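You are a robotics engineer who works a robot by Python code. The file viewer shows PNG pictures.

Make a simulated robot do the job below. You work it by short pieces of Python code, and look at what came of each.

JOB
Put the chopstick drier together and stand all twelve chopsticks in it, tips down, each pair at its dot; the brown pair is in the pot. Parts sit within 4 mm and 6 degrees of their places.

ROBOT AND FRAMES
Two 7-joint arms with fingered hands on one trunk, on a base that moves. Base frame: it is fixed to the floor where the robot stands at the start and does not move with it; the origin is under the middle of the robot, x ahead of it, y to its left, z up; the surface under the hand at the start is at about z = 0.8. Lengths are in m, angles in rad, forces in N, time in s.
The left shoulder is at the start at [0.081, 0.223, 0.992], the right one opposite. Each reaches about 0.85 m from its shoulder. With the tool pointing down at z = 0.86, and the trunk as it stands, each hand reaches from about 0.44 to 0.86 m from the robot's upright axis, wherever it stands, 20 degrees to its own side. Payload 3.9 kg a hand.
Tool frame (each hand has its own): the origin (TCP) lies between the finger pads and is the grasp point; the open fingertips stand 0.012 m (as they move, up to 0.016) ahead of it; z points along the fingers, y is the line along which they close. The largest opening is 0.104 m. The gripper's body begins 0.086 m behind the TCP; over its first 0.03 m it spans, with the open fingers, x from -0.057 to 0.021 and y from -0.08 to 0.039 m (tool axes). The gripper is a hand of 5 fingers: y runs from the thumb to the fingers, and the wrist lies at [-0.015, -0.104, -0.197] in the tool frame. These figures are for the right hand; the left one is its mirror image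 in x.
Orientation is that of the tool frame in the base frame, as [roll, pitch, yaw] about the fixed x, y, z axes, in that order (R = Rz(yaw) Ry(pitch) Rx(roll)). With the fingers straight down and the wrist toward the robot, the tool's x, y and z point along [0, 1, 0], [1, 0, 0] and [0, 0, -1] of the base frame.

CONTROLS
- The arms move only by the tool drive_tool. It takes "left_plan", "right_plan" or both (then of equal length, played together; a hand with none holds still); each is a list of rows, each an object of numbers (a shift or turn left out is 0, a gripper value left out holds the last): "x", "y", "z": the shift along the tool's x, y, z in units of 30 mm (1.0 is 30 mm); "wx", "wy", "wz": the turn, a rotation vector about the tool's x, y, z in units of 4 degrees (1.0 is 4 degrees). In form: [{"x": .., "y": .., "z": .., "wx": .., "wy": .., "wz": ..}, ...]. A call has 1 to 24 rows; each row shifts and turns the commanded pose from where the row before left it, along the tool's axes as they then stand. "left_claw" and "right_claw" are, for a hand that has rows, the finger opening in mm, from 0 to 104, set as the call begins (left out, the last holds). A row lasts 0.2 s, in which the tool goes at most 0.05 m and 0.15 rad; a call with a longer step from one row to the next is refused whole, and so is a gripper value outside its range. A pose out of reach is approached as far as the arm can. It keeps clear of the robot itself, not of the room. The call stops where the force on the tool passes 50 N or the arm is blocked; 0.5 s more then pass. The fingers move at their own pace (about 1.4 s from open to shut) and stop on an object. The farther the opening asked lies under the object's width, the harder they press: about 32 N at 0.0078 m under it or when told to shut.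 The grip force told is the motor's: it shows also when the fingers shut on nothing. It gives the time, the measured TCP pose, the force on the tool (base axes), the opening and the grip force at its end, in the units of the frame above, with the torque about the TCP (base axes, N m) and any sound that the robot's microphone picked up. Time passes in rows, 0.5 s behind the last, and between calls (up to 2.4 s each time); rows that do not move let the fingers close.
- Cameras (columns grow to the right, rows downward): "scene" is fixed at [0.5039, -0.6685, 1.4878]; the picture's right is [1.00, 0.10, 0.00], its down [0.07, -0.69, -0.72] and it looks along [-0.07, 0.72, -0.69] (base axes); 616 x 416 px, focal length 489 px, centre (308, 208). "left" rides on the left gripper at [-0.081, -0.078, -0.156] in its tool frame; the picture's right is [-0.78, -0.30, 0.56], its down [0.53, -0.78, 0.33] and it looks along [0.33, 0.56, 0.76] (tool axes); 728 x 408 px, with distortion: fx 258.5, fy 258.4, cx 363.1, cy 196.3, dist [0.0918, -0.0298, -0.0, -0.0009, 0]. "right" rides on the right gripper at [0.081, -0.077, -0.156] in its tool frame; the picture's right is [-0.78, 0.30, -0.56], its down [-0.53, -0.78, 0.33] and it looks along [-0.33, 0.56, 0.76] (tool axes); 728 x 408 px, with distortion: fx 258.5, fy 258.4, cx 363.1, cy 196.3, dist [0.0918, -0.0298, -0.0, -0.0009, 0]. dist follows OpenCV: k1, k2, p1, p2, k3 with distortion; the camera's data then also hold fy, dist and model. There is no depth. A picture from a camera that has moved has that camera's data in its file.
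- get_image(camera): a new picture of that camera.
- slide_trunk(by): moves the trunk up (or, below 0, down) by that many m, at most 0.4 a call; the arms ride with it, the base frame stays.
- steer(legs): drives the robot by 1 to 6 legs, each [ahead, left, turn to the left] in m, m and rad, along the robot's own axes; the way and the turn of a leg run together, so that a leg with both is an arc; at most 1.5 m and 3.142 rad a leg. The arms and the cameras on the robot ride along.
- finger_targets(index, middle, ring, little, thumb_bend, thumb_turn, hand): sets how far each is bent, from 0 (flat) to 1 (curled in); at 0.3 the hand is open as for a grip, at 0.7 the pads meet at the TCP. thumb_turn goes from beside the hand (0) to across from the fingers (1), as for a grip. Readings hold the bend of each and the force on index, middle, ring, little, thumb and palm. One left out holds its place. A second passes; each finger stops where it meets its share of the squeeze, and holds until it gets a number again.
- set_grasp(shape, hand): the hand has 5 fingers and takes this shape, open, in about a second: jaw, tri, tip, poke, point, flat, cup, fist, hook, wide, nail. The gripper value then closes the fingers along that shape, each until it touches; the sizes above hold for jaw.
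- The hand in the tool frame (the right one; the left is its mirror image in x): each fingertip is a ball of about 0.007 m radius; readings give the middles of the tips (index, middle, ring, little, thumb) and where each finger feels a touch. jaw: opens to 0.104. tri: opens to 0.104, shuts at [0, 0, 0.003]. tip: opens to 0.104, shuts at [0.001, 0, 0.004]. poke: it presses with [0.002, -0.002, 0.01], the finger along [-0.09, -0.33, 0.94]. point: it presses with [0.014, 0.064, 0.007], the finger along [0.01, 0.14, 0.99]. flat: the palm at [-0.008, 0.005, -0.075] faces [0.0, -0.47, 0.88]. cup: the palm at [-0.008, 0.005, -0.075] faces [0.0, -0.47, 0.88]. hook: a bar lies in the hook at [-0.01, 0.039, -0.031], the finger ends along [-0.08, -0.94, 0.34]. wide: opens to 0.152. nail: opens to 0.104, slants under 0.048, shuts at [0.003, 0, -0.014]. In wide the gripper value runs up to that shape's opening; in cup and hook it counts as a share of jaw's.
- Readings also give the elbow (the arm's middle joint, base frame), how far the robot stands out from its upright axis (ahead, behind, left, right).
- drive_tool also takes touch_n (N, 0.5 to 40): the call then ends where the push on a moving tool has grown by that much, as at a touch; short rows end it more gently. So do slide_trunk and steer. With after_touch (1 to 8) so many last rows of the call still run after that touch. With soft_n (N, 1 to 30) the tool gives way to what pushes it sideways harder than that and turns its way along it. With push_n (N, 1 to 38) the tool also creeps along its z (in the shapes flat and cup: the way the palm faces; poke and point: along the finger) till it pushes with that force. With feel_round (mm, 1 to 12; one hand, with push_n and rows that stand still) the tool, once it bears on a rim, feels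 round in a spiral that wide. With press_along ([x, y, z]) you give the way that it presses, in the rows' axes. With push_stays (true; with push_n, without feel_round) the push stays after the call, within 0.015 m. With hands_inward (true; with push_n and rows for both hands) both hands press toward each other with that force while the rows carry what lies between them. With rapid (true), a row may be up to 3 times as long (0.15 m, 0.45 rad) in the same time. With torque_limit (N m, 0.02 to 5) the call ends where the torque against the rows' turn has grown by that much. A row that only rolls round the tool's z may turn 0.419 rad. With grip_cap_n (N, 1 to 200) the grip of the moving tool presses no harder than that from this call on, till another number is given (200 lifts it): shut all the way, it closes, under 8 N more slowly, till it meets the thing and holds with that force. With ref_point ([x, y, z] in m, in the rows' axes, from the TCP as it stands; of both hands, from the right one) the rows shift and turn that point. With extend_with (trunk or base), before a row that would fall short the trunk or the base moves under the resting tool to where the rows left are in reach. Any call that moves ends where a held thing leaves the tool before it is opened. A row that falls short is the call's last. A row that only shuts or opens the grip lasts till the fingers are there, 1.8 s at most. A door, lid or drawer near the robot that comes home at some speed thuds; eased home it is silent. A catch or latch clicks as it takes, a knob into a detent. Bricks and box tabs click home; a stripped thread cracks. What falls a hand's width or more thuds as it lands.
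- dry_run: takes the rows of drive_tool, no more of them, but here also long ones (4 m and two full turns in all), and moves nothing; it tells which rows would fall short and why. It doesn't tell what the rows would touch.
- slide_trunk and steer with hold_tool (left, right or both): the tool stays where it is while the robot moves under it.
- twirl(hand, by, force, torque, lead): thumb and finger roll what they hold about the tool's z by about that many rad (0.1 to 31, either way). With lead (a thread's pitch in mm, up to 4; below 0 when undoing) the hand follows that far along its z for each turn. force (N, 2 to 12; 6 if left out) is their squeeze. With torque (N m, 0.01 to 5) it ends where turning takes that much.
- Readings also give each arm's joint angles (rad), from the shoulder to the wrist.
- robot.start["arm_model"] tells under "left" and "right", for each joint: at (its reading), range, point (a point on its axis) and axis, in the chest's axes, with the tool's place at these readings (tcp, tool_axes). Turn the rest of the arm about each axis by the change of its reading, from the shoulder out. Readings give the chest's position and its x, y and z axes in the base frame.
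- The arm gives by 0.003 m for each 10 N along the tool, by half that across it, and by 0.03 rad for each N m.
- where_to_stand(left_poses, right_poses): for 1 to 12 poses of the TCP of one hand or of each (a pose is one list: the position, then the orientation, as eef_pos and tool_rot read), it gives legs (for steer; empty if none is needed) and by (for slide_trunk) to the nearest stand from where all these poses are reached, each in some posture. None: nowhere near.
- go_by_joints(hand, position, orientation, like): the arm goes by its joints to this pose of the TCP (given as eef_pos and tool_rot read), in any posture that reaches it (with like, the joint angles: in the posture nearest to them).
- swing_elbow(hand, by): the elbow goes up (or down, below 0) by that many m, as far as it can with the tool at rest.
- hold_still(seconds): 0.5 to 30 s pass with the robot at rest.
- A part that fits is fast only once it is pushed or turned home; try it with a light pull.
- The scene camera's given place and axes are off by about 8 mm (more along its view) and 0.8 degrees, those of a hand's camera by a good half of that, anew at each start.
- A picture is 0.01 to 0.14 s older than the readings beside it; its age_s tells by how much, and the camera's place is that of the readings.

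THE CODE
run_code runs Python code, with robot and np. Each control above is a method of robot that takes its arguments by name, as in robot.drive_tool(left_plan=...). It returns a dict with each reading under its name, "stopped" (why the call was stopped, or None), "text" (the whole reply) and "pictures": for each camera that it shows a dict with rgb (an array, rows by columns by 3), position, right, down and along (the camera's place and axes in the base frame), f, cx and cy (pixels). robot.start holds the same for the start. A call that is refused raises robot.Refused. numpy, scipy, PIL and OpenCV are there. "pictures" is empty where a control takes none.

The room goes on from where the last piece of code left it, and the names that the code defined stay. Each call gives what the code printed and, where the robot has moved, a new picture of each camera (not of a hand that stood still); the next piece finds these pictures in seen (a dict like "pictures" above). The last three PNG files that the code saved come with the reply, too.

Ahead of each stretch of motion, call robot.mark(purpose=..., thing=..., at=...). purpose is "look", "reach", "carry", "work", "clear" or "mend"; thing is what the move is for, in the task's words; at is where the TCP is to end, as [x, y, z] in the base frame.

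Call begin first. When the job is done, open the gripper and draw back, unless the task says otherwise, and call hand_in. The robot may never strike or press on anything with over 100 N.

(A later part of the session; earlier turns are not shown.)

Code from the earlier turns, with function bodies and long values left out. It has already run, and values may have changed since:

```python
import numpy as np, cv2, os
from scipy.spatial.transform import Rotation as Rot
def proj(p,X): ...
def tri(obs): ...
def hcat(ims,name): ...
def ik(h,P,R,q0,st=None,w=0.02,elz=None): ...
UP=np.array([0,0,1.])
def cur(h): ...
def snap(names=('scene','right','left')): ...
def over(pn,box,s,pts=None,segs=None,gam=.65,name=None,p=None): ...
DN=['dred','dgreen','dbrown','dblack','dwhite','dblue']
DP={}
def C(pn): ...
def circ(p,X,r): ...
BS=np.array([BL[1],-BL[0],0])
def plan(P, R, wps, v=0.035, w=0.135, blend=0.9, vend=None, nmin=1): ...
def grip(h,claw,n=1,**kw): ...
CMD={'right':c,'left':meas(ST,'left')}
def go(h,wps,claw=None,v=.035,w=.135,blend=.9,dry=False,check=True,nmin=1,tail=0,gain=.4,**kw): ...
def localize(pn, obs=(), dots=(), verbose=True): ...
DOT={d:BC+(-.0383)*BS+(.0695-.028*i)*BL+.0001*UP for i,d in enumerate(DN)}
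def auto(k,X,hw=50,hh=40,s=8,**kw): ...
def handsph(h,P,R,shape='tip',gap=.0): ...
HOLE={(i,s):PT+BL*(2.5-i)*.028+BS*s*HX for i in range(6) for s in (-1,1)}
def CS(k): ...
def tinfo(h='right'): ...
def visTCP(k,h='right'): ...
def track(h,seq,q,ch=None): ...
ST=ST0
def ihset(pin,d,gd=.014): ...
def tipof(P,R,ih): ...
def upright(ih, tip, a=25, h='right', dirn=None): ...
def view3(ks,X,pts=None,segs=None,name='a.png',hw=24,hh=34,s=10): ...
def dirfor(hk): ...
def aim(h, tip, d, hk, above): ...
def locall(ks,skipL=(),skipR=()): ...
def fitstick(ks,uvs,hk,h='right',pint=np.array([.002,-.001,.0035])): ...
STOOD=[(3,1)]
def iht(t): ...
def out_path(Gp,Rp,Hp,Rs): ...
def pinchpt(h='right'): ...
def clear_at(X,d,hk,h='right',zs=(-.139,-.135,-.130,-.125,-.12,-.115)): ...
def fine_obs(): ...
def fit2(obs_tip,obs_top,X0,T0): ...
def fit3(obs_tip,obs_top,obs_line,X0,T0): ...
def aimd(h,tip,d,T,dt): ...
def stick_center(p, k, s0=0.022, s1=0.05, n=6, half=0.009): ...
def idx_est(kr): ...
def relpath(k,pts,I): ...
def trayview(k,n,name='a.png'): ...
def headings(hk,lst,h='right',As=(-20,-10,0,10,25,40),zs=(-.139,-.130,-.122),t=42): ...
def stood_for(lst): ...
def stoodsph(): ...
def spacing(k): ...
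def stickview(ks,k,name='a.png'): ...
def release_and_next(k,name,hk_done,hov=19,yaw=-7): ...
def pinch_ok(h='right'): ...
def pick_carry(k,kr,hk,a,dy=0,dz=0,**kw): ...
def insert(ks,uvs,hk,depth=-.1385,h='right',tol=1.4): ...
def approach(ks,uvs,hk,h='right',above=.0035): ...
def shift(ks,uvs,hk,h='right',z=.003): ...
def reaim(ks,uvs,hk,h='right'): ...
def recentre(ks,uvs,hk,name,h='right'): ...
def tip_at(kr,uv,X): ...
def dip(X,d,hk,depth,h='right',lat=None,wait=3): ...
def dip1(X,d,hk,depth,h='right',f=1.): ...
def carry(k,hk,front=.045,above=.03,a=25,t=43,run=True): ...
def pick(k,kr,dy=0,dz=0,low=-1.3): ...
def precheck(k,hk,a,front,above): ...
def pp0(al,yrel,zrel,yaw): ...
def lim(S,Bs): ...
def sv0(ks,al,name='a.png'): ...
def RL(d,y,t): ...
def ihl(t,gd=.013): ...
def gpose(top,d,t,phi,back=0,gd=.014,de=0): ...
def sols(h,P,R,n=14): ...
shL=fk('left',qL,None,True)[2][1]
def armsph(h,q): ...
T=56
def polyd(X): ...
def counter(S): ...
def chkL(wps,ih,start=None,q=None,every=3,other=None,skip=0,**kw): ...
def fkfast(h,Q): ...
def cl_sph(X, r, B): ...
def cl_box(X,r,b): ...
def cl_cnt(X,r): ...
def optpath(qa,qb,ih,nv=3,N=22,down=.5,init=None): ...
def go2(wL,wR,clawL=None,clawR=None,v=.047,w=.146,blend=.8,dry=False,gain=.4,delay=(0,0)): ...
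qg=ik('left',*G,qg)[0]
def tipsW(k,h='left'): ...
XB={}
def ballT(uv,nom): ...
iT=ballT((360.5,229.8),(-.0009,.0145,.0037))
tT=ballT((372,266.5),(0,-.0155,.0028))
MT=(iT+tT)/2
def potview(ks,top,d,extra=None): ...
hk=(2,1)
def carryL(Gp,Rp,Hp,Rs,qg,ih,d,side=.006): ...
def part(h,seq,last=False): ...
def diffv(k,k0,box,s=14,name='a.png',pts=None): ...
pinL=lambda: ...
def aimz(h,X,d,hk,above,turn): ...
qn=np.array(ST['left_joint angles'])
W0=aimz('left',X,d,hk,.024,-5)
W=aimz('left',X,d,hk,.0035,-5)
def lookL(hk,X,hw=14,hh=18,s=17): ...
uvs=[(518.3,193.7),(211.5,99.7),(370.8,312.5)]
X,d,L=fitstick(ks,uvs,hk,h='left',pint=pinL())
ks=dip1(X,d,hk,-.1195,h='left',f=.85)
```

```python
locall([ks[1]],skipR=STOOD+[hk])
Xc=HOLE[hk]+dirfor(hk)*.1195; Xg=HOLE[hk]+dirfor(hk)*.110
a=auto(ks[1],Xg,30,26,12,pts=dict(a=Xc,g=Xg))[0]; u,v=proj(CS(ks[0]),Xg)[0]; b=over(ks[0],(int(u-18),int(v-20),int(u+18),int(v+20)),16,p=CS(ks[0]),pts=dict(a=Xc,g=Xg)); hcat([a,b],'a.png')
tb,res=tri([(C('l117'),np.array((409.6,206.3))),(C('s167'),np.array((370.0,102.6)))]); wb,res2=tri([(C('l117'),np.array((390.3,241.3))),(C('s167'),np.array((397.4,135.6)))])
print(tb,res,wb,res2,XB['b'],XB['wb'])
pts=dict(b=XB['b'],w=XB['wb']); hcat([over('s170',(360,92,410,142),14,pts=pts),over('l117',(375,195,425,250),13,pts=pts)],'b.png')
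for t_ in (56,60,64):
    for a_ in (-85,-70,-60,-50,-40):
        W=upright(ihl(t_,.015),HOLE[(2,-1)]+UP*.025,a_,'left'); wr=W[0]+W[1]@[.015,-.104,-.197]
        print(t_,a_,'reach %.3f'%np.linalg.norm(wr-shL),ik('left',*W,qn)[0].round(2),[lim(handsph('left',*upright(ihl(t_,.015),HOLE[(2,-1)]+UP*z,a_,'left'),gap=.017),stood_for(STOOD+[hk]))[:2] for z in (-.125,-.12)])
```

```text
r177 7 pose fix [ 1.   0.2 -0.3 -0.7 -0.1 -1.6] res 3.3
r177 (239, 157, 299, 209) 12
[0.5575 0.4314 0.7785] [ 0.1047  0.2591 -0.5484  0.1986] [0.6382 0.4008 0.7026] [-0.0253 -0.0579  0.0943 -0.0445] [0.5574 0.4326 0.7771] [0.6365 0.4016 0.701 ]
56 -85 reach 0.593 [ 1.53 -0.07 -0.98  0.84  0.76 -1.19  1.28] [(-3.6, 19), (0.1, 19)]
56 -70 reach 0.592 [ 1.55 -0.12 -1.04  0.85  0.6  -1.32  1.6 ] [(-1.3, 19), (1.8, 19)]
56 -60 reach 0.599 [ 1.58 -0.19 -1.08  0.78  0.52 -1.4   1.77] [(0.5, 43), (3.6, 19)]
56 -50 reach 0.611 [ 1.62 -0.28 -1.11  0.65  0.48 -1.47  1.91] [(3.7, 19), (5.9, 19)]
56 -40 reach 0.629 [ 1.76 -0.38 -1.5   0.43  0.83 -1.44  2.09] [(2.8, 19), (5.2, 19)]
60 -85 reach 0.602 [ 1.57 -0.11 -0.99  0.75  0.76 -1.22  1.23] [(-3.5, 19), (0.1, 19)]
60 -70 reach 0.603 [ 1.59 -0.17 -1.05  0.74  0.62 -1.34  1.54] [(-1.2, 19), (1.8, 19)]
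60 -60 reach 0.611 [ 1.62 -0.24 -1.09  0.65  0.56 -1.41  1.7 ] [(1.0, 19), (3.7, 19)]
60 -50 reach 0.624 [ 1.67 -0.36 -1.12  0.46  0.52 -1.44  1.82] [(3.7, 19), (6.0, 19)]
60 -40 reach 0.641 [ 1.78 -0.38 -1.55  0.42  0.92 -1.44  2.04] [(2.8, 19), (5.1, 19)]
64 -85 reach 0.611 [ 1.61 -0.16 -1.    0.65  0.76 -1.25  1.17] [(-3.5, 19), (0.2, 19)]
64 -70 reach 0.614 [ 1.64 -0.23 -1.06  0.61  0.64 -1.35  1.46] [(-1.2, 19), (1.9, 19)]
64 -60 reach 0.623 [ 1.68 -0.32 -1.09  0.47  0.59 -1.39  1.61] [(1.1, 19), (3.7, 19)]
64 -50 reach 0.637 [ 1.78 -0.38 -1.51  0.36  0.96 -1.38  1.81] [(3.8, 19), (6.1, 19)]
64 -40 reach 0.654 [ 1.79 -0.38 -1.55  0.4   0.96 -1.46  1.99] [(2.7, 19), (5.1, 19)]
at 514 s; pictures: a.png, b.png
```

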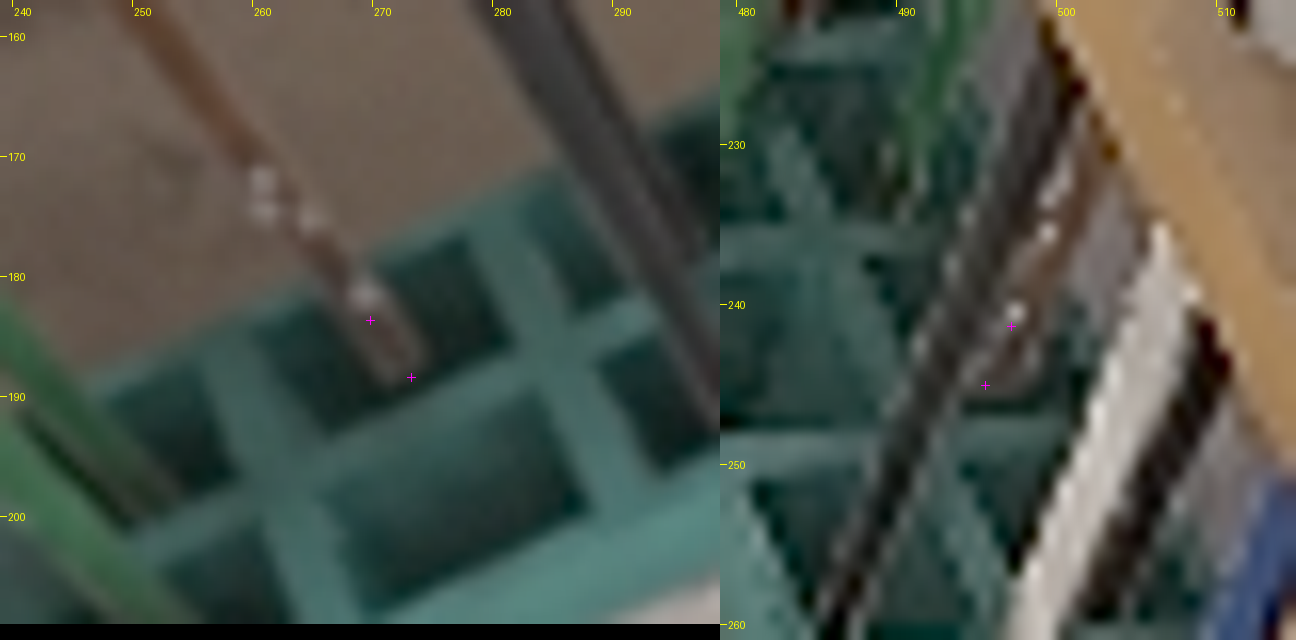

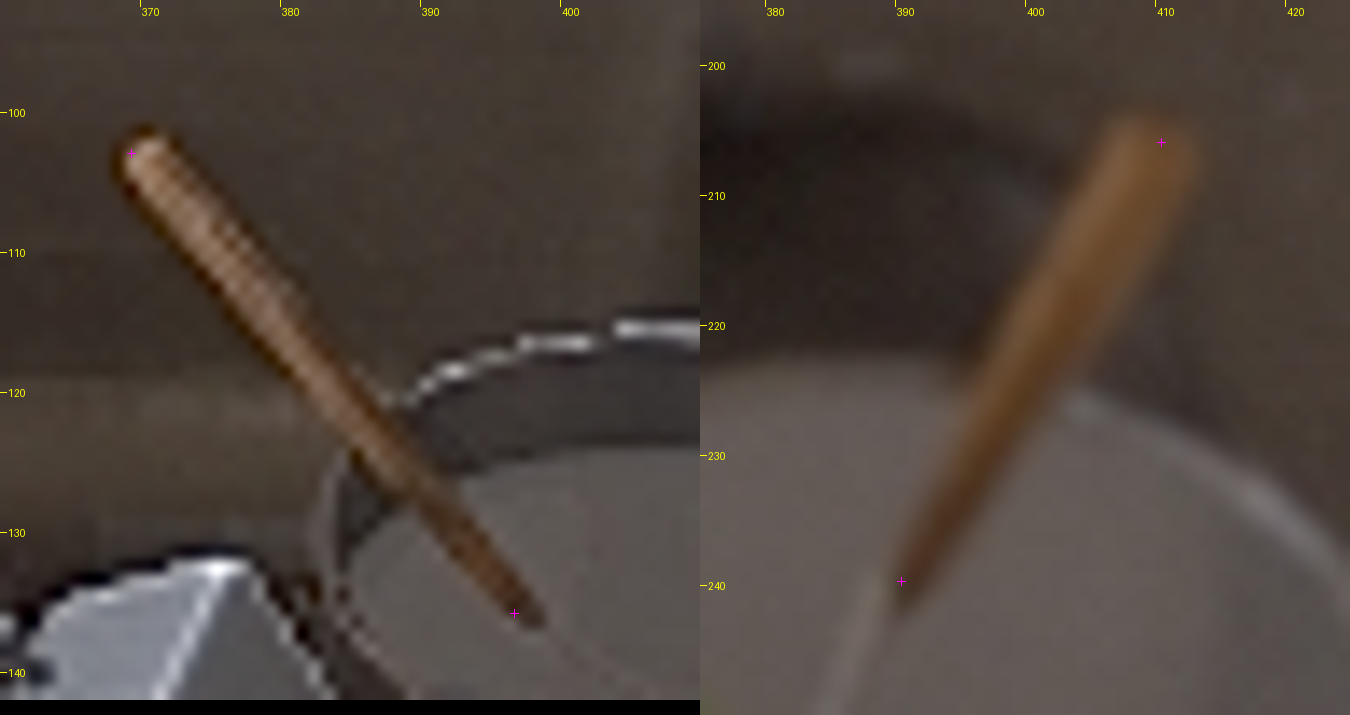

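```python
topB=XB['b']+np.array([.0006,-.0005,-.0003]); dB=XB['wb']-XB['b']; dB/=np.linalg.norm(dB); PHI=-4
Rg=gpose(topB,dB,T,PHI)[1]; eP=np.cross(Rg[:,1],dB); Pg=topB+dB*.011-eP*.0012-Rg@MT
qg=ik('left',Pg,Rg,qg)[0]
PG=(Pg+eP*.02-dB*.004,Rg); PG0=(PG[0]+eP*.035+UP*.035+np.array([.02,0,0]),Rg); qp=track('left',[PG,PG0],qg)[-1][0]
P,R=CMD['left']; U=(P+UP*.025+np.array([-.004,.002,0]),R,.02); U2=(P+UP*.042+np.array([-.05,.02,0]),R)
qu=track('left',plan(P,R,[U,U2]),np.array(ST['left_joint angles']))[-1][0]
W,x=optpath(qu,qp,None,nv=3,N=18); wL=[U,U2]+W+[PG0,(*PG,.02)]
STOOD.append(hk); seqL,trL=chkL(wL,None,v=.047,w=.146,blend=.7,skip=1); STOOD.pop()
go('left',wL,v=.047,w=.146,blend=.7,dry=True)
```

```text
cost 0.668
0 [ 0.771 -0.088  1.08 ] tip None [ 1.48 -0.06 -1.44  0.65  1.07 -0.79  1.29] el [0.4  0.18 1.24] e 0.000
3 [ 0.712 -0.056  1.112] tip None [ 1.54  0.21 -1.48  1.16  1.03 -0.94  1.4 ] el [0.4  0.27 1.26] e 0.000
6 [ 0.678 -0.012  1.099] tip None [ 1.57  0.32 -1.52  1.28  1.19 -0.97  0.93] el [0.39 0.31 1.27] e 0.000
9 [0.651 0.037 1.072] tip None [ 1.58  0.42 -1.57  1.36  1.32 -1.    0.46] el [0.38 0.34 1.27] e 0.000
12 [0.633 0.091 1.027] tip None [ 1.56  0.48 -1.64  1.39  1.39 -1.03 -0.  ] el [0.37 0.36 1.26] e 0.000
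15 [0.618 0.146 0.978] tip None [ 1.52  0.53 -1.72  1.41  1.41 -1.05 -0.44] el [0.36 0.37 1.25] e 0.000
18 [0.603 0.201 0.935] tip None [ 1.49  0.58 -1.81  1.44  1.38 -1.07 -0.84] el [0.35 0.39 1.24] e 0.000
21 [0.59  0.256 0.896] tip None [ 1.47  0.63 -1.92  1.47  1.31 -1.07 -1.21] el [0.34 0.4  1.23] e 0.000
24 [0.581 0.312 0.858] tip None [ 1.44  0.68 -2.05  1.47  1.19 -1.04 -1.55] el [0.33 0.41 1.22] e 0.000
27 [0.568 0.366 0.821] tip None [ 1.41  0.72 -2.2   1.46  1.05 -0.98 -1.85] el [0.32 0.42 1.22] e 0.000
30 [0.557 0.408 0.781] tip None [ 1.34  0.74 -2.25  1.37  0.98 -0.87 -1.94] el [0.31 0.43 1.2 ] e 0.000
31 [0.555 0.413 0.775] tip None [ 1.32  0.74 -2.26  1.36  0.98 -0.85 -1.95] el [0.31 0.43 1.19] e 0.000
rows 32 maxstep 0.27 err 0.000 {'tap': 0.112, 'pot': 0.058, 'counter': 0.031, 'tray': 0.143, 'drier': 0.09, 'other': 0.141, 'stood': 0.024}
DRY 32 rows: every row is in reach
at 514 s; pictures: scene
```

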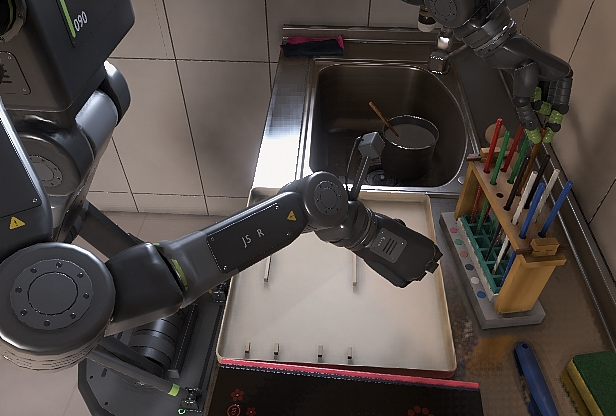

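```python
robot.mark(purpose='clear',thing='brown chopstick',at=U2[0].tolist())
grip('left',17,n=1); STOOD.append(hk)
ks=snap(['scene','right']); hcat([over(ks[0],(440,100,600,330),4,p=CS(ks[0])),over(ks[1],(100,0,340,260),3)],'a.png')
```

```text
t 515.7 stopped: None open 0.015 grip 0.0 ff [0.1, 0.0, 0.1, 0.0, 0.1, 0.1] F [0.8, 0.4, -0.7] 
  tips [[-0.0006, 0.0158, 0.0041], [0.0083, -0.004, -0.0479], [0.0003, -0.0161, 0.0034]] {}
kept ['s171', 'r178']
at 516 s; pictures: scene, left, a.png
```

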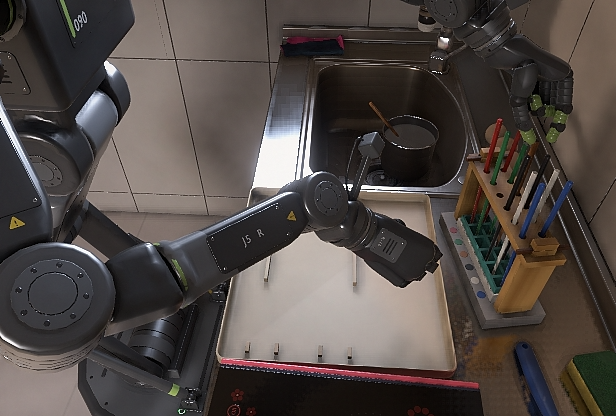

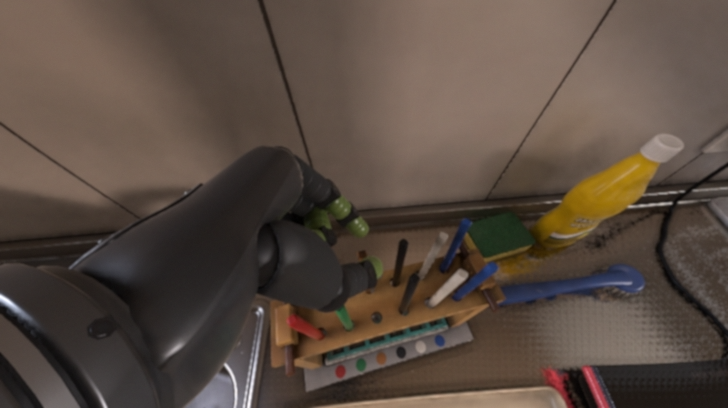

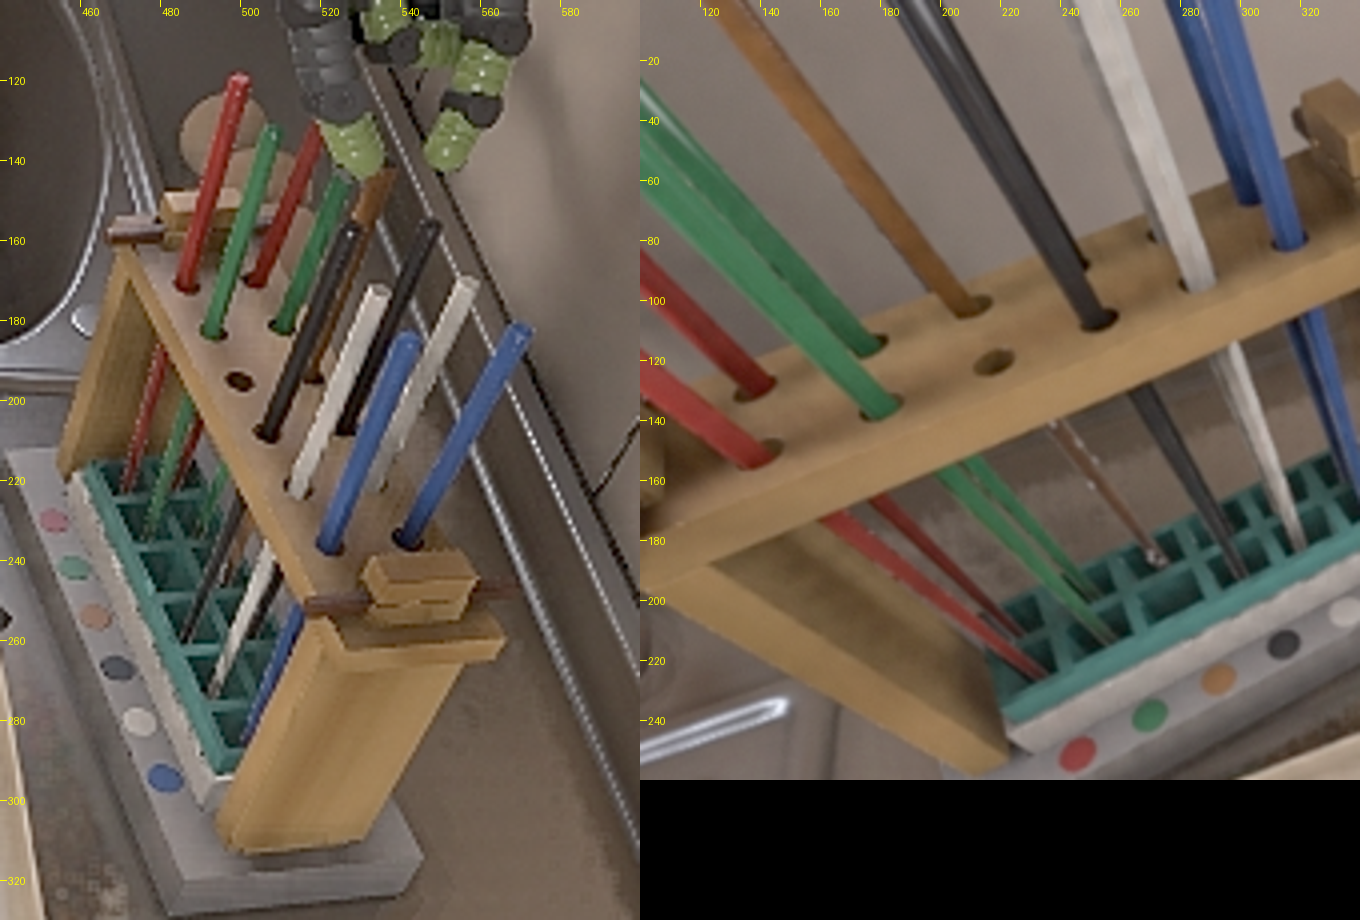

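```python
robot.mark(purpose='reach',thing='brown chopstick',at=Pg.tolist())
go('left',wL,v=.047,w=.146,blend=.7)
ks=snap(['scene','left']); tinfo('left')
kl=ks[1]; Pv,Rv=visTCP(kl,'left'); B=[Pv+Rv@iT,Pv+Rv@tT]; sg=[(topB,topB+dB*.11)]
p=C(ks[0]); a=over(ks[0],(345,80,410,145),14,segs=sg+circ(p,B[0],.007)+circ(p,B[1],.007),pts=dict(t=topB))
p=C(kl); b=over(kl,(335,205,425,295),10,segs=sg+circ(p,B[0],.007)+circ(p,B[1],.007),pts=dict(t=topB),gam=.55); hcat([a,b],'a.png')
```

```text
t 523.6 rows 32 stopped:  | at [0.5544 0.4131 0.7764] err mm [-0.9  0.4  1.5] deg [-0.27  0.22  0.1 ] F [-0.3, 0.5, 0.0] open 0.015 ff [0.0, 0.0, 0.0, 0.0, 0.1, 0.0] q [ 1.27  0.78 -2.14  1.37  0.94 -0.91 -2.  ] elbow [0.3031, 0.4433, 1.1845]
kept ['s172', 'l121']
t 523.6 open 0.015 ff [0.0, 0.0, 0.0, 0.0, 0.1, 0.0] F [-0.3, 0.5, 0.0] tips [[-0.6, 15.8, 4.1], [0.3, -16.1, 3.4]] dist 31.9 world [[0.5472, 0.4176, 0.7625], [0.5674, 0.4111, 0.7862]]
at 524 s; pictures: scene, left, a.png
```

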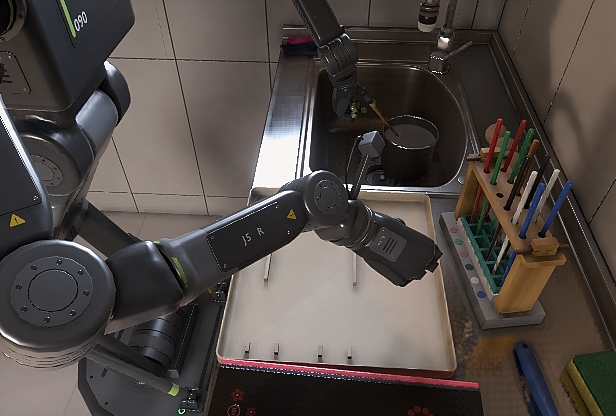

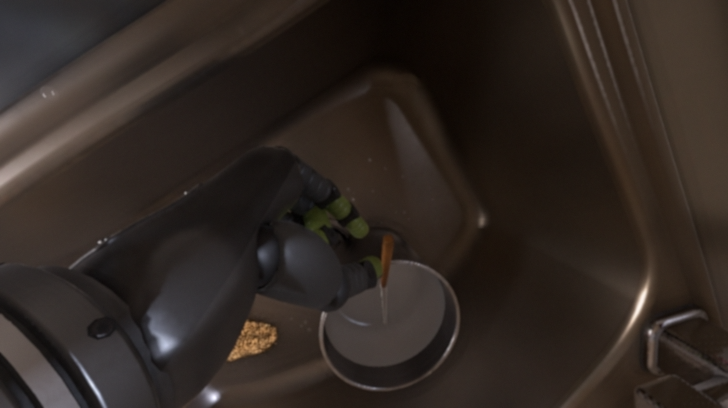

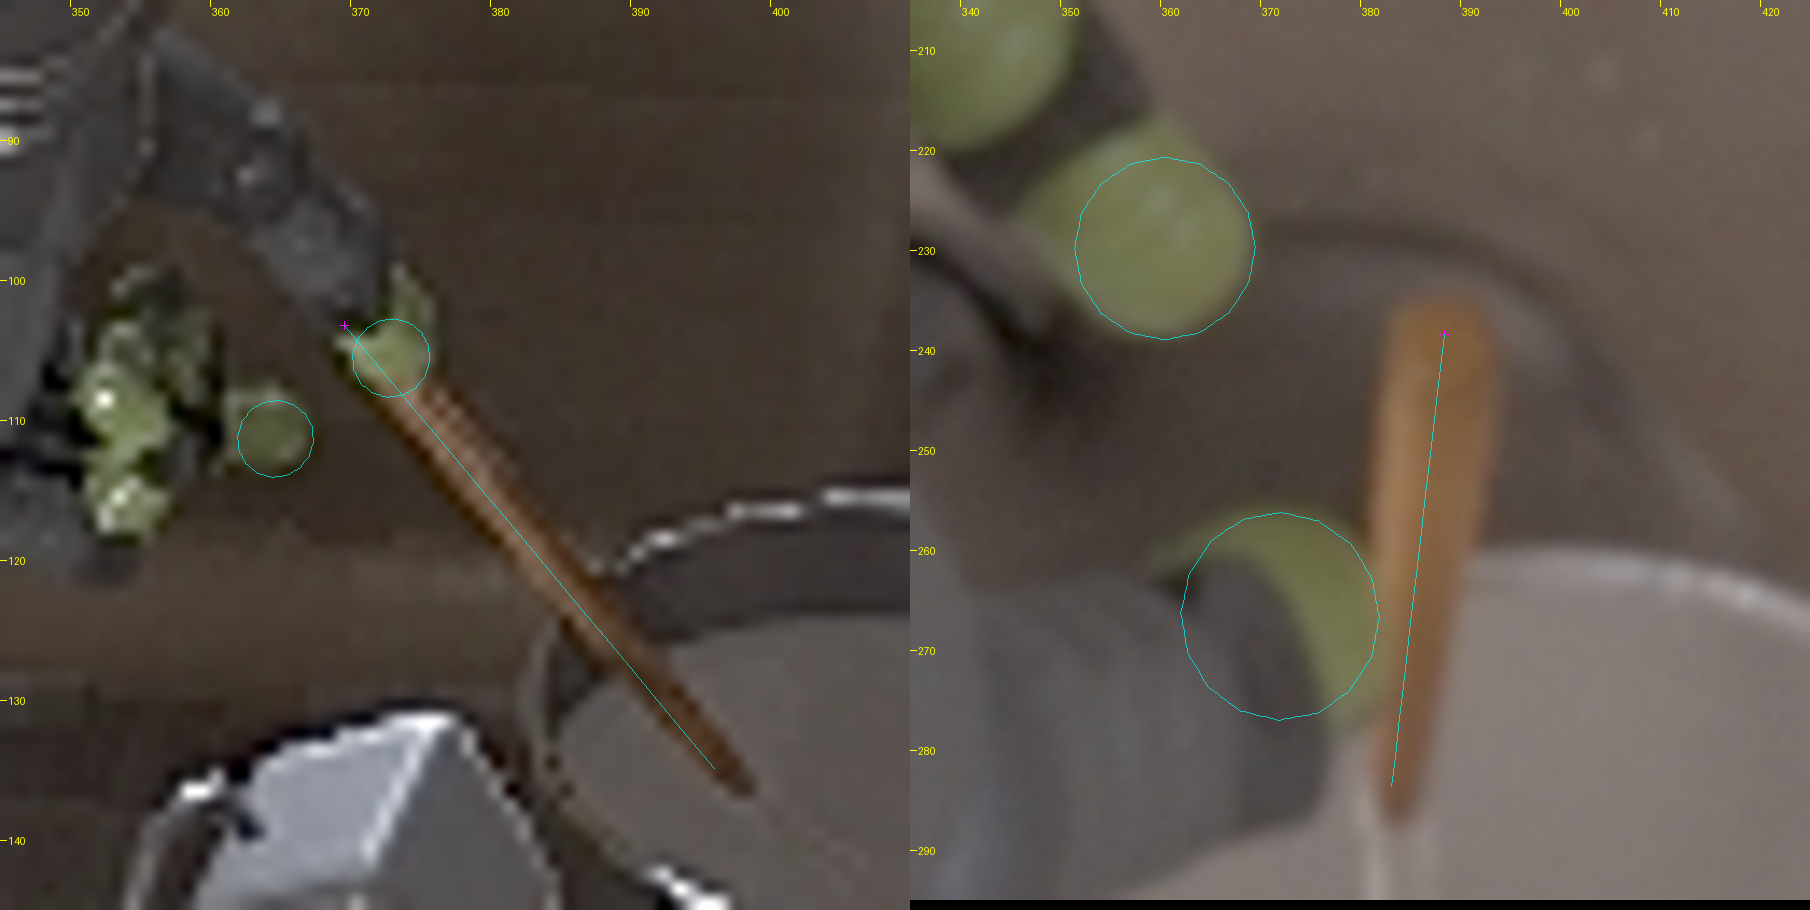

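```python
Pv,Rv=visTCP(kl,'left'); P,R=CMD['left']; Pg2=topB+dB*.0115-eP*.0010-Rv@MT; print(np.array([dB,Rv[:,1],eP])@(Pg2-Pv)*1e3)
Gc=(P+(Pg2-Pv),R)
go('left',[(Gc[0]+eP*.008,R,.008),(Gc[0],R,.005)],blend=.4,gain=0)
ks=snap(['scene','left']); potview(ks,topB,dB)
```

```text
[  4.7728  -1.3784 -17.83  ]
t 524.7 rows 4 stopped:  | at [0.5629 0.4291 0.7715] err mm [-1.9  0.9 -0.8] deg [-0.16  0.13  0.18] F [0.3, -0.3, -1.1] open 0.015 ff [0.0, 0.0, 0.0, 0.1, 0.0, 0.0] q [ 1.26  0.77 -2.13  1.3   0.97 -0.87 -2.06] elbow [0.3001, 0.438, 1.1793]
kept ['s173', 'l122']
mid in (d,y,e) mm [10.9  1.1 -0.9]
at 525 s; pictures: scene, left, a.png
```

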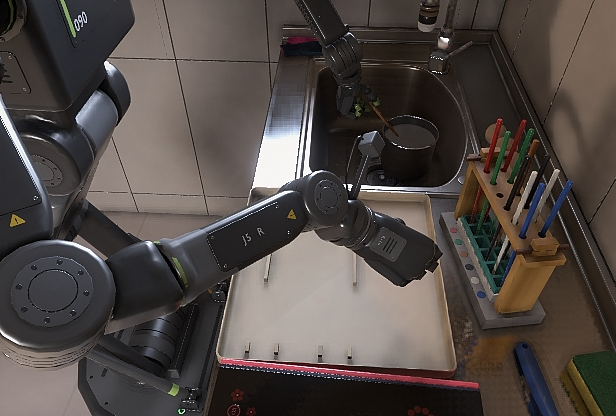

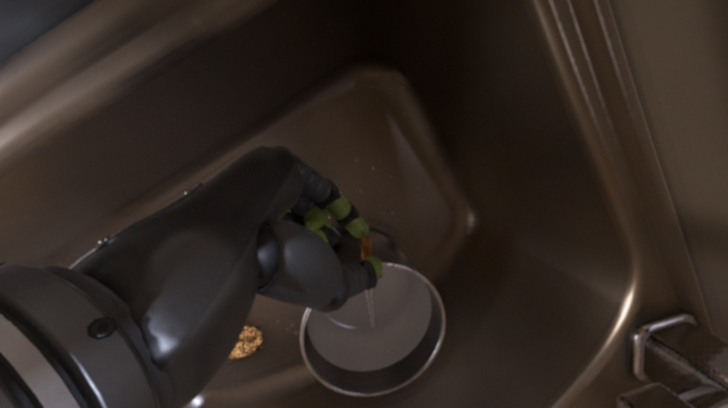

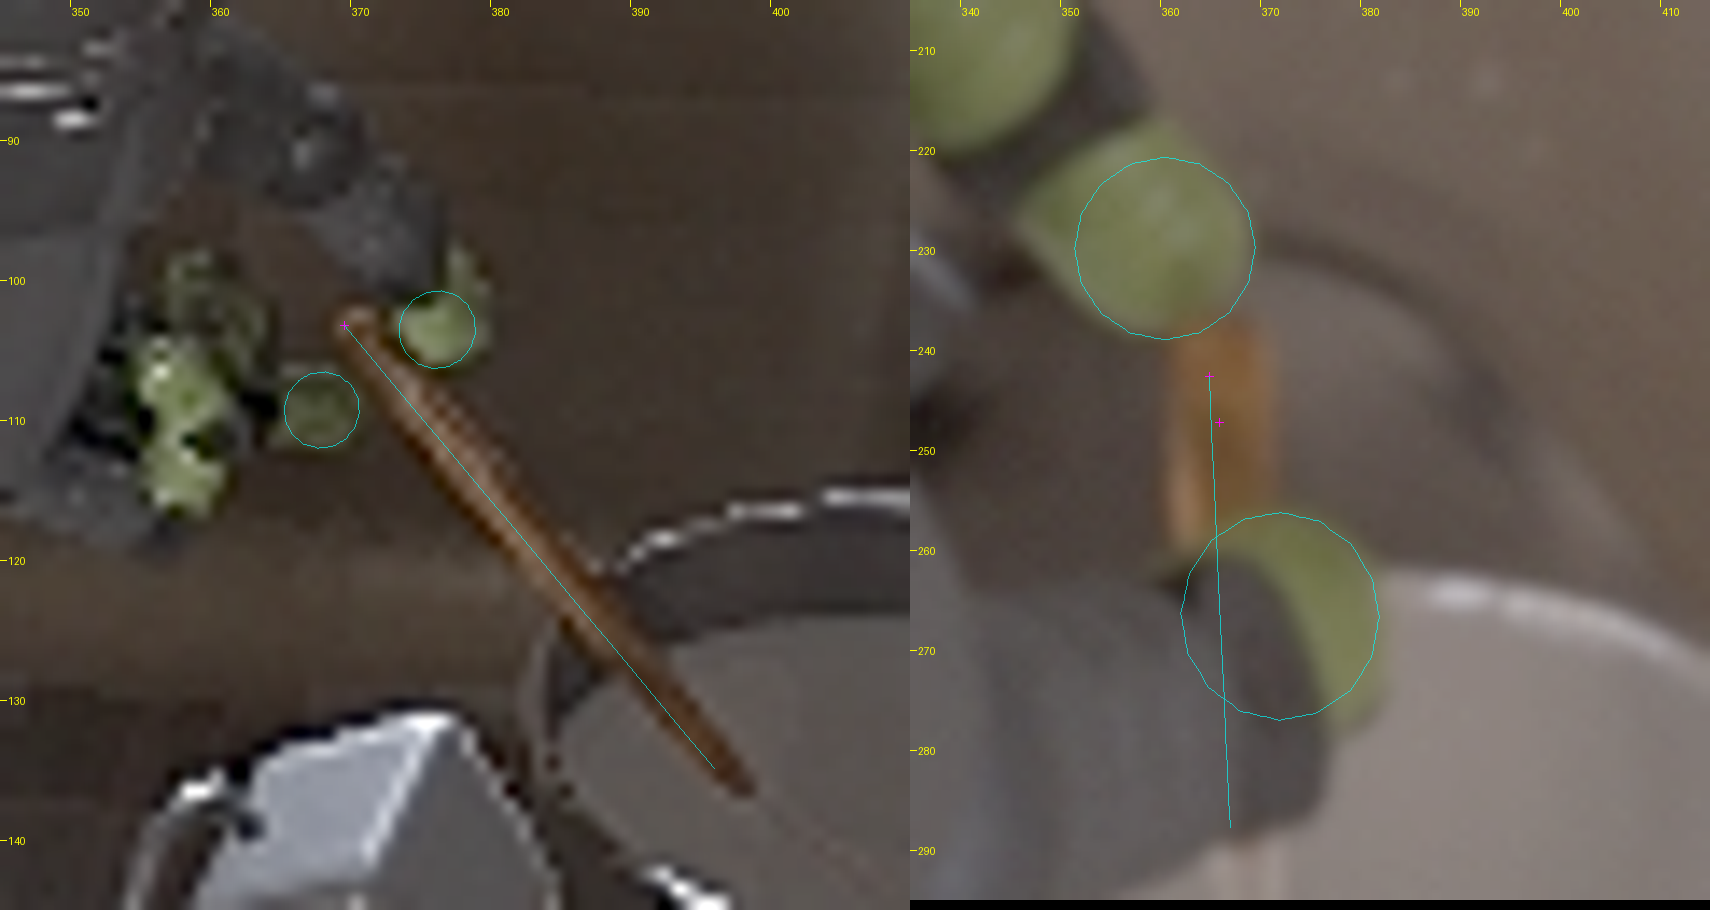

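```python
grip('left',0,n=2,grip_cap_n=10); tinfo('left')
ks=snap(['scene','left']); potview(ks,topB,dB); print(pinch_ok('left'))
Pv,Rv=visTCP(ks[1],'left'); dh=Rv.T@dB; print(dh,np.degrees(np.arcsin(dh[2])))
ihB=ihset([.0005,-.0005,.002],dh,.0135); hk=(2,-1)
Hp,Rs=upright(ihB,HOLE[hk]-BS*.05+UP*.022,-52,'left')
WL=carryL(*CMD['left'],Hp,Rs,np.array(ST['left_joint angles']),ihB,dB,side=0)
WL=[(CMD['left'][0]-dB*.010+UP*.02,CMD['left'][1],.011)]+WL[2:]
seqL,trL=chkL(WL,ihB,every=3,v=.047,w=.146,blend=.7)
go('left',WL+[upright(ihB,HOLE[hk]+UP*.024,-52,'left'),upright(ihB,HOLE[hk]-UP*.122,-52,'left')],v=.047,w=.146,blend=.7,dry=True)
```

```text
t 526.3 stopped: None open 0.002 grip 10.0 ff [9.7, 0.1, 0.1, 0.0, 9.7, 0.1] F [-0.1, 0.2, -1.0] 
  tips [[-0.0012, 0.0074, 0.0035], [0.0086, -0.0043, -0.0534], [0.0017, -0.0087, 0.0015]] {'left_touch': [[-0.0007, 0.003, 0.0032], None, None, None, [-0.0003, -0.0042, 0.003]]}
t 526.3 open 0.002 ff [9.7, 0.1, 0.1, 0.0, 9.7, 0.1] F [-0.1, 0.2, -1.0] tips [[-1.2, 7.4, 3.5], [1.7, -8.7, 1.5]] dist 16.5 world [[0.5606, 0.4323, 0.7646], [0.5699, 0.4262, 0.7767]]
  touch 0 [-0.0007, 0.003, 0.0032] from ball (world mm) [ 2.7 -1.3  3.3]
  touch 4 [-0.0003, -0.0042, 0.003] from ball (world mm) [-2.   3.1 -3.6]
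kept ['s174', 'l123']
mid in (d,y,e) mm [10.8  0.9 -0.6]
True
[ 0.5583 -0.0011  0.8297] 56.06293695091446
cost 0.777
0 [0.564 0.429 0.777] tip [0.723 0.367 0.625] [ 1.27  0.78 -2.13  1.3   0.97 -0.88 -2.06] el [0.3  0.44 1.18] e 0.000
3 [0.546 0.43  0.836] tip [0.705 0.368 0.684] [ 1.4   0.91 -2.14  1.55  0.96 -1.   -2.05] el [0.28 0.47 1.22] e 0.000
6 [0.531 0.395 0.91 ] tip [0.708 0.353 0.771] [ 1.54  0.98 -2.06  1.77  1.06 -1.18 -1.85] el [0.27 0.49 1.25] e 0.000
9 [0.538 0.33  0.934] tip [0.732 0.334 0.813] [ 1.53  0.88 -1.93  1.75  1.21 -1.24 -1.43] el [0.29 0.46 1.25] e 0.000
12 [0.548 0.261 0.962] tip [0.737 0.317 0.848] [ 1.54  0.77 -1.81  1.71  1.31 -1.26 -1.01] el [0.32 0.44 1.25] e 0.000
15 [0.567 0.195 0.995] tip [0.734 0.297 0.877] [ 1.54  0.66 -1.7   1.64  1.34 -1.25 -0.58] el [0.34 0.41 1.26] e 0.000
18 [0.592 0.132 1.03 ] tip [0.722 0.267 0.898] [ 1.56  0.55 -1.62  1.55  1.31 -1.22 -0.15] el [0.36 0.38 1.26] e 0.000
21 [0.616 0.074 1.068] tip [0.699 0.22  0.913] [ 1.59  0.44 -1.55  1.47  1.24 -1.22  0.31] el [0.38 0.34 1.27] e 0.000
24 [0.638 0.02  1.107] tip [0.676 0.155 0.926] [ 1.62  0.32 -1.51  1.39  1.13 -1.26  0.78] el [0.39 0.31 1.28] e 0.000
27 [ 0.661 -0.027  1.144] tip [0.663 0.076 0.94 ] [ 1.65  0.19 -1.47  1.29  1.02 -1.33  1.23] el [0.39 0.27 1.29] e 0.000
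30 [ 0.68  -0.068  1.179] tip [ 0.667 -0.012  0.958] [ 1.67  0.04 -1.44  1.15  0.9  -1.42  1.66] el [0.4  0.22 1.3 ] e 0.000
33 [ 0.693 -0.102  1.211] tip [ 0.689 -0.097  0.983] [ 1.7  -0.13 -1.42  0.98  0.8  -1.52  2.07] el [0.39 0.16 1.31] e 0.000
34 [ 0.694 -0.107  1.216] tip [ 0.694 -0.107  0.987] [ 1.71 -0.16 -1.41  0.96  0.78 -1.54  2.13] el [0.39 0.15 1.31] e 0.000
rows 35 maxstep 0.16 err 0.000 {'tap': 0.102, 'pot': 0.057, 'counter': 0.04, 'tray': 0.191, 'drier': 0.121, 'other': 0.137, 'stood': 0.087, 's_tap': 0.109, 's_counter': 0.031, 's_tray': 0.111, 's_drier': 0.031, 's_stood': 0.043, 's_other': 0.104, 's_pot': 0.027}
DRY 39 rows: every row is in reach
at 526 s; pictures: scene, left, a.png
```

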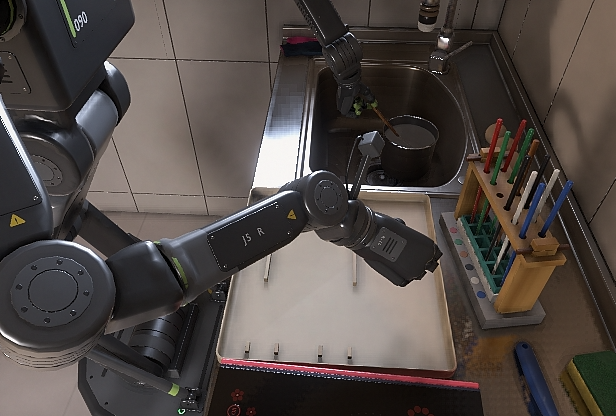

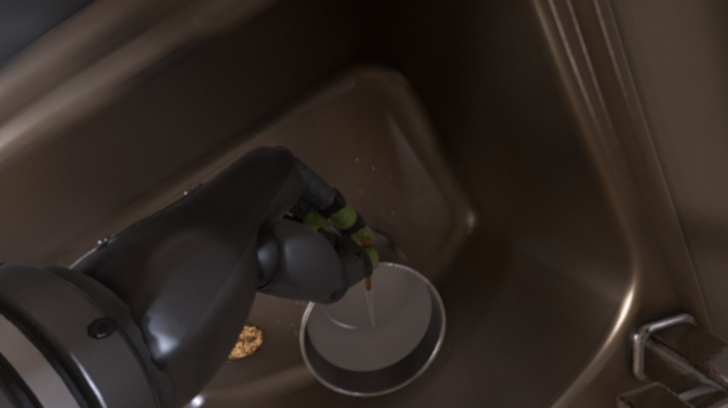

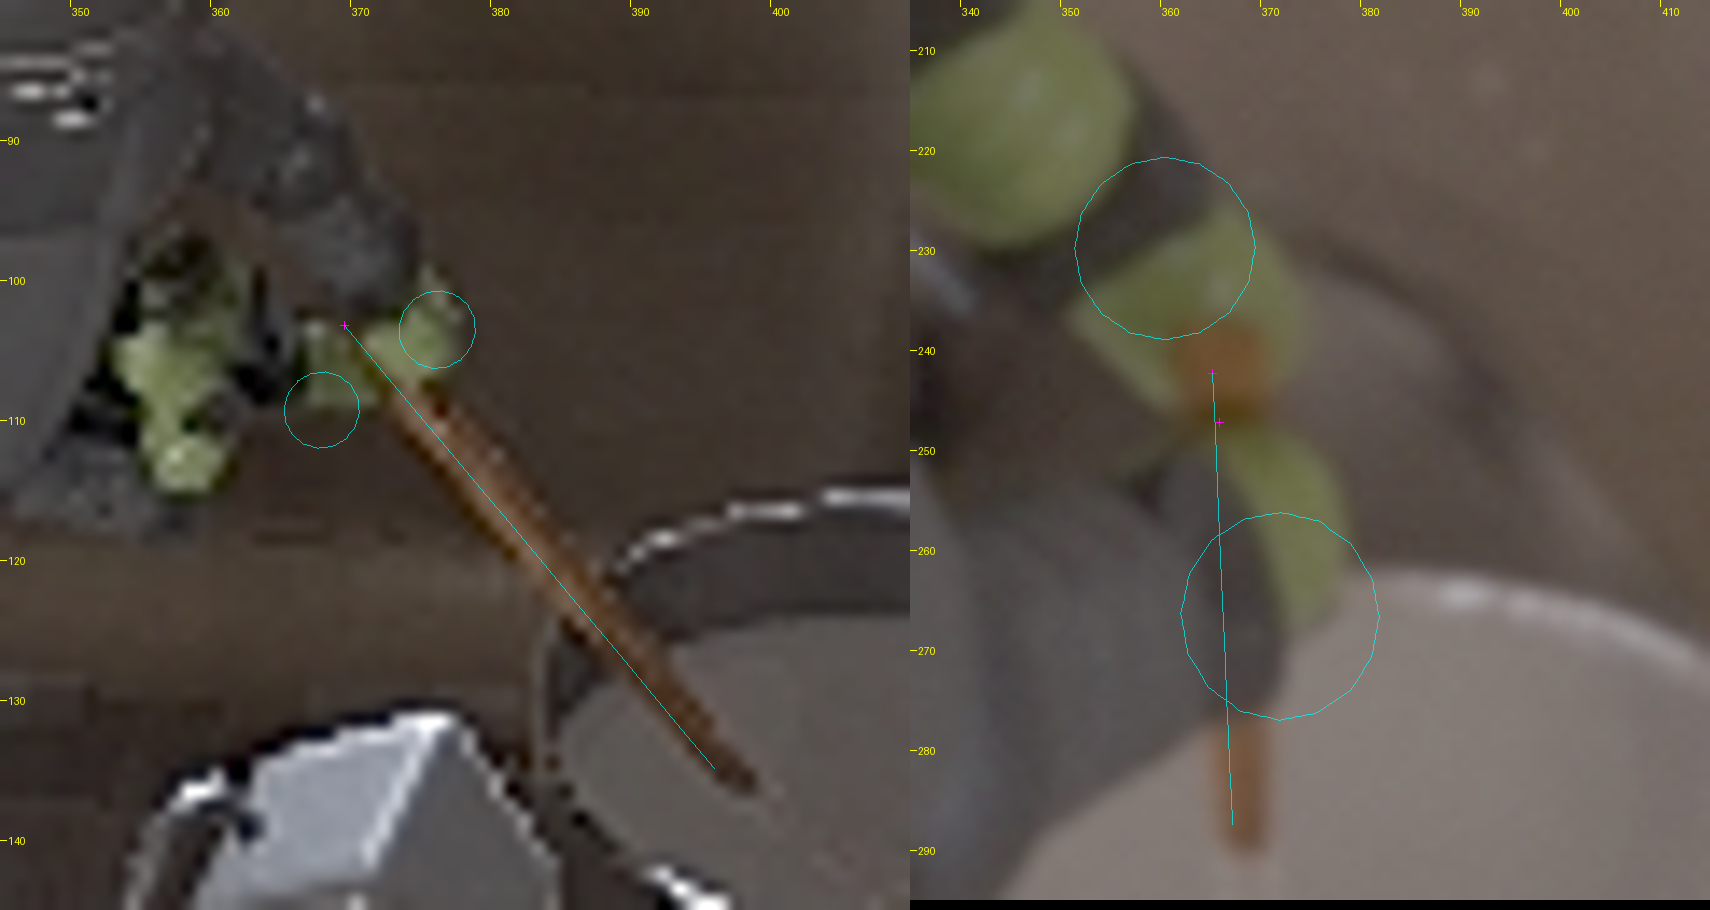

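```python
robot.mark(purpose='carry',thing='brown chopstick',at=(HOLE[hk]+UP*.107).tolist())
n1=len(seqL)-24
r=part('left',seqL[:n1]); assert not r['stopped'] and pinch_ok('left')
CMD['left']=seqL[n1-1]; r=part('left',seqL[n1:])
ks=lookL(hk,tipof(*cur('left'),ihB),hw=30,hh=40,s=8)
u,v=proj(C(ks[2]),HOLE[hk])[0]; over(ks[2],(int(u-70),int(v-30),int(u+70),int(v+70)),8,name='b.png',pts={**{n:DOT[n] for n in DN},'h':HOLE[hk]}); print(u,v)
```

```text
t 529.2 None [0.539  0.3049 0.9423] err [-1.1 -1.7 -0.5] F [0.5, -0.5, 0.3] ff [9.2, 0.1, 0.0, 0.0, 9.1, 0.0] q [ 1.51  0.84 -1.87  1.75  1.23 -1.26 -1.28] []
t 535.2 None [ 0.6935 -0.1069  1.2148] err [-0.1 -0.2 -0.9] F [-0.9, 0.1, 0.3] ff [9.0, 0.1, 0.1, 0.0, 9.0, 0.1] q [ 1.73 -0.13 -1.45  1.    0.82 -1.53  2.15] []
kept ['s175', 'r179', 'l124']
t 535.2 open 0.002 ff [9.0, 0.1, 0.1, 0.0, 9.0, 0.1] F [-0.9, 0.1, 0.3] tips [[-1.2, 7.4, 3.5], [-0.4, -9.0, 3.1]] dist 16.4 world [[0.7006, -0.1032, 1.2126], [0.6892, -0.1151, 1.2124]]
  touch 0 [-0.0017, 0.0018, 0.0035] from ball (world mm) [-3.3 -4.5  0.3]
  touch 4 [-0.0011, -0.0035, 0.0032] from ball (world mm) [4.1 3.7 0.3]
r179 6 pose fix [-0.1  0.5  0.  -1.4 -0.2 -0.5] res 2.7
s175 (441, 147, 501, 227)
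r179 (183, 98, 243, 178)
l124 (339, 269, 399, 349)
379.8051815271148 281.3415423726117
at 535 s; pictures: scene, left, a.png, b.png
```

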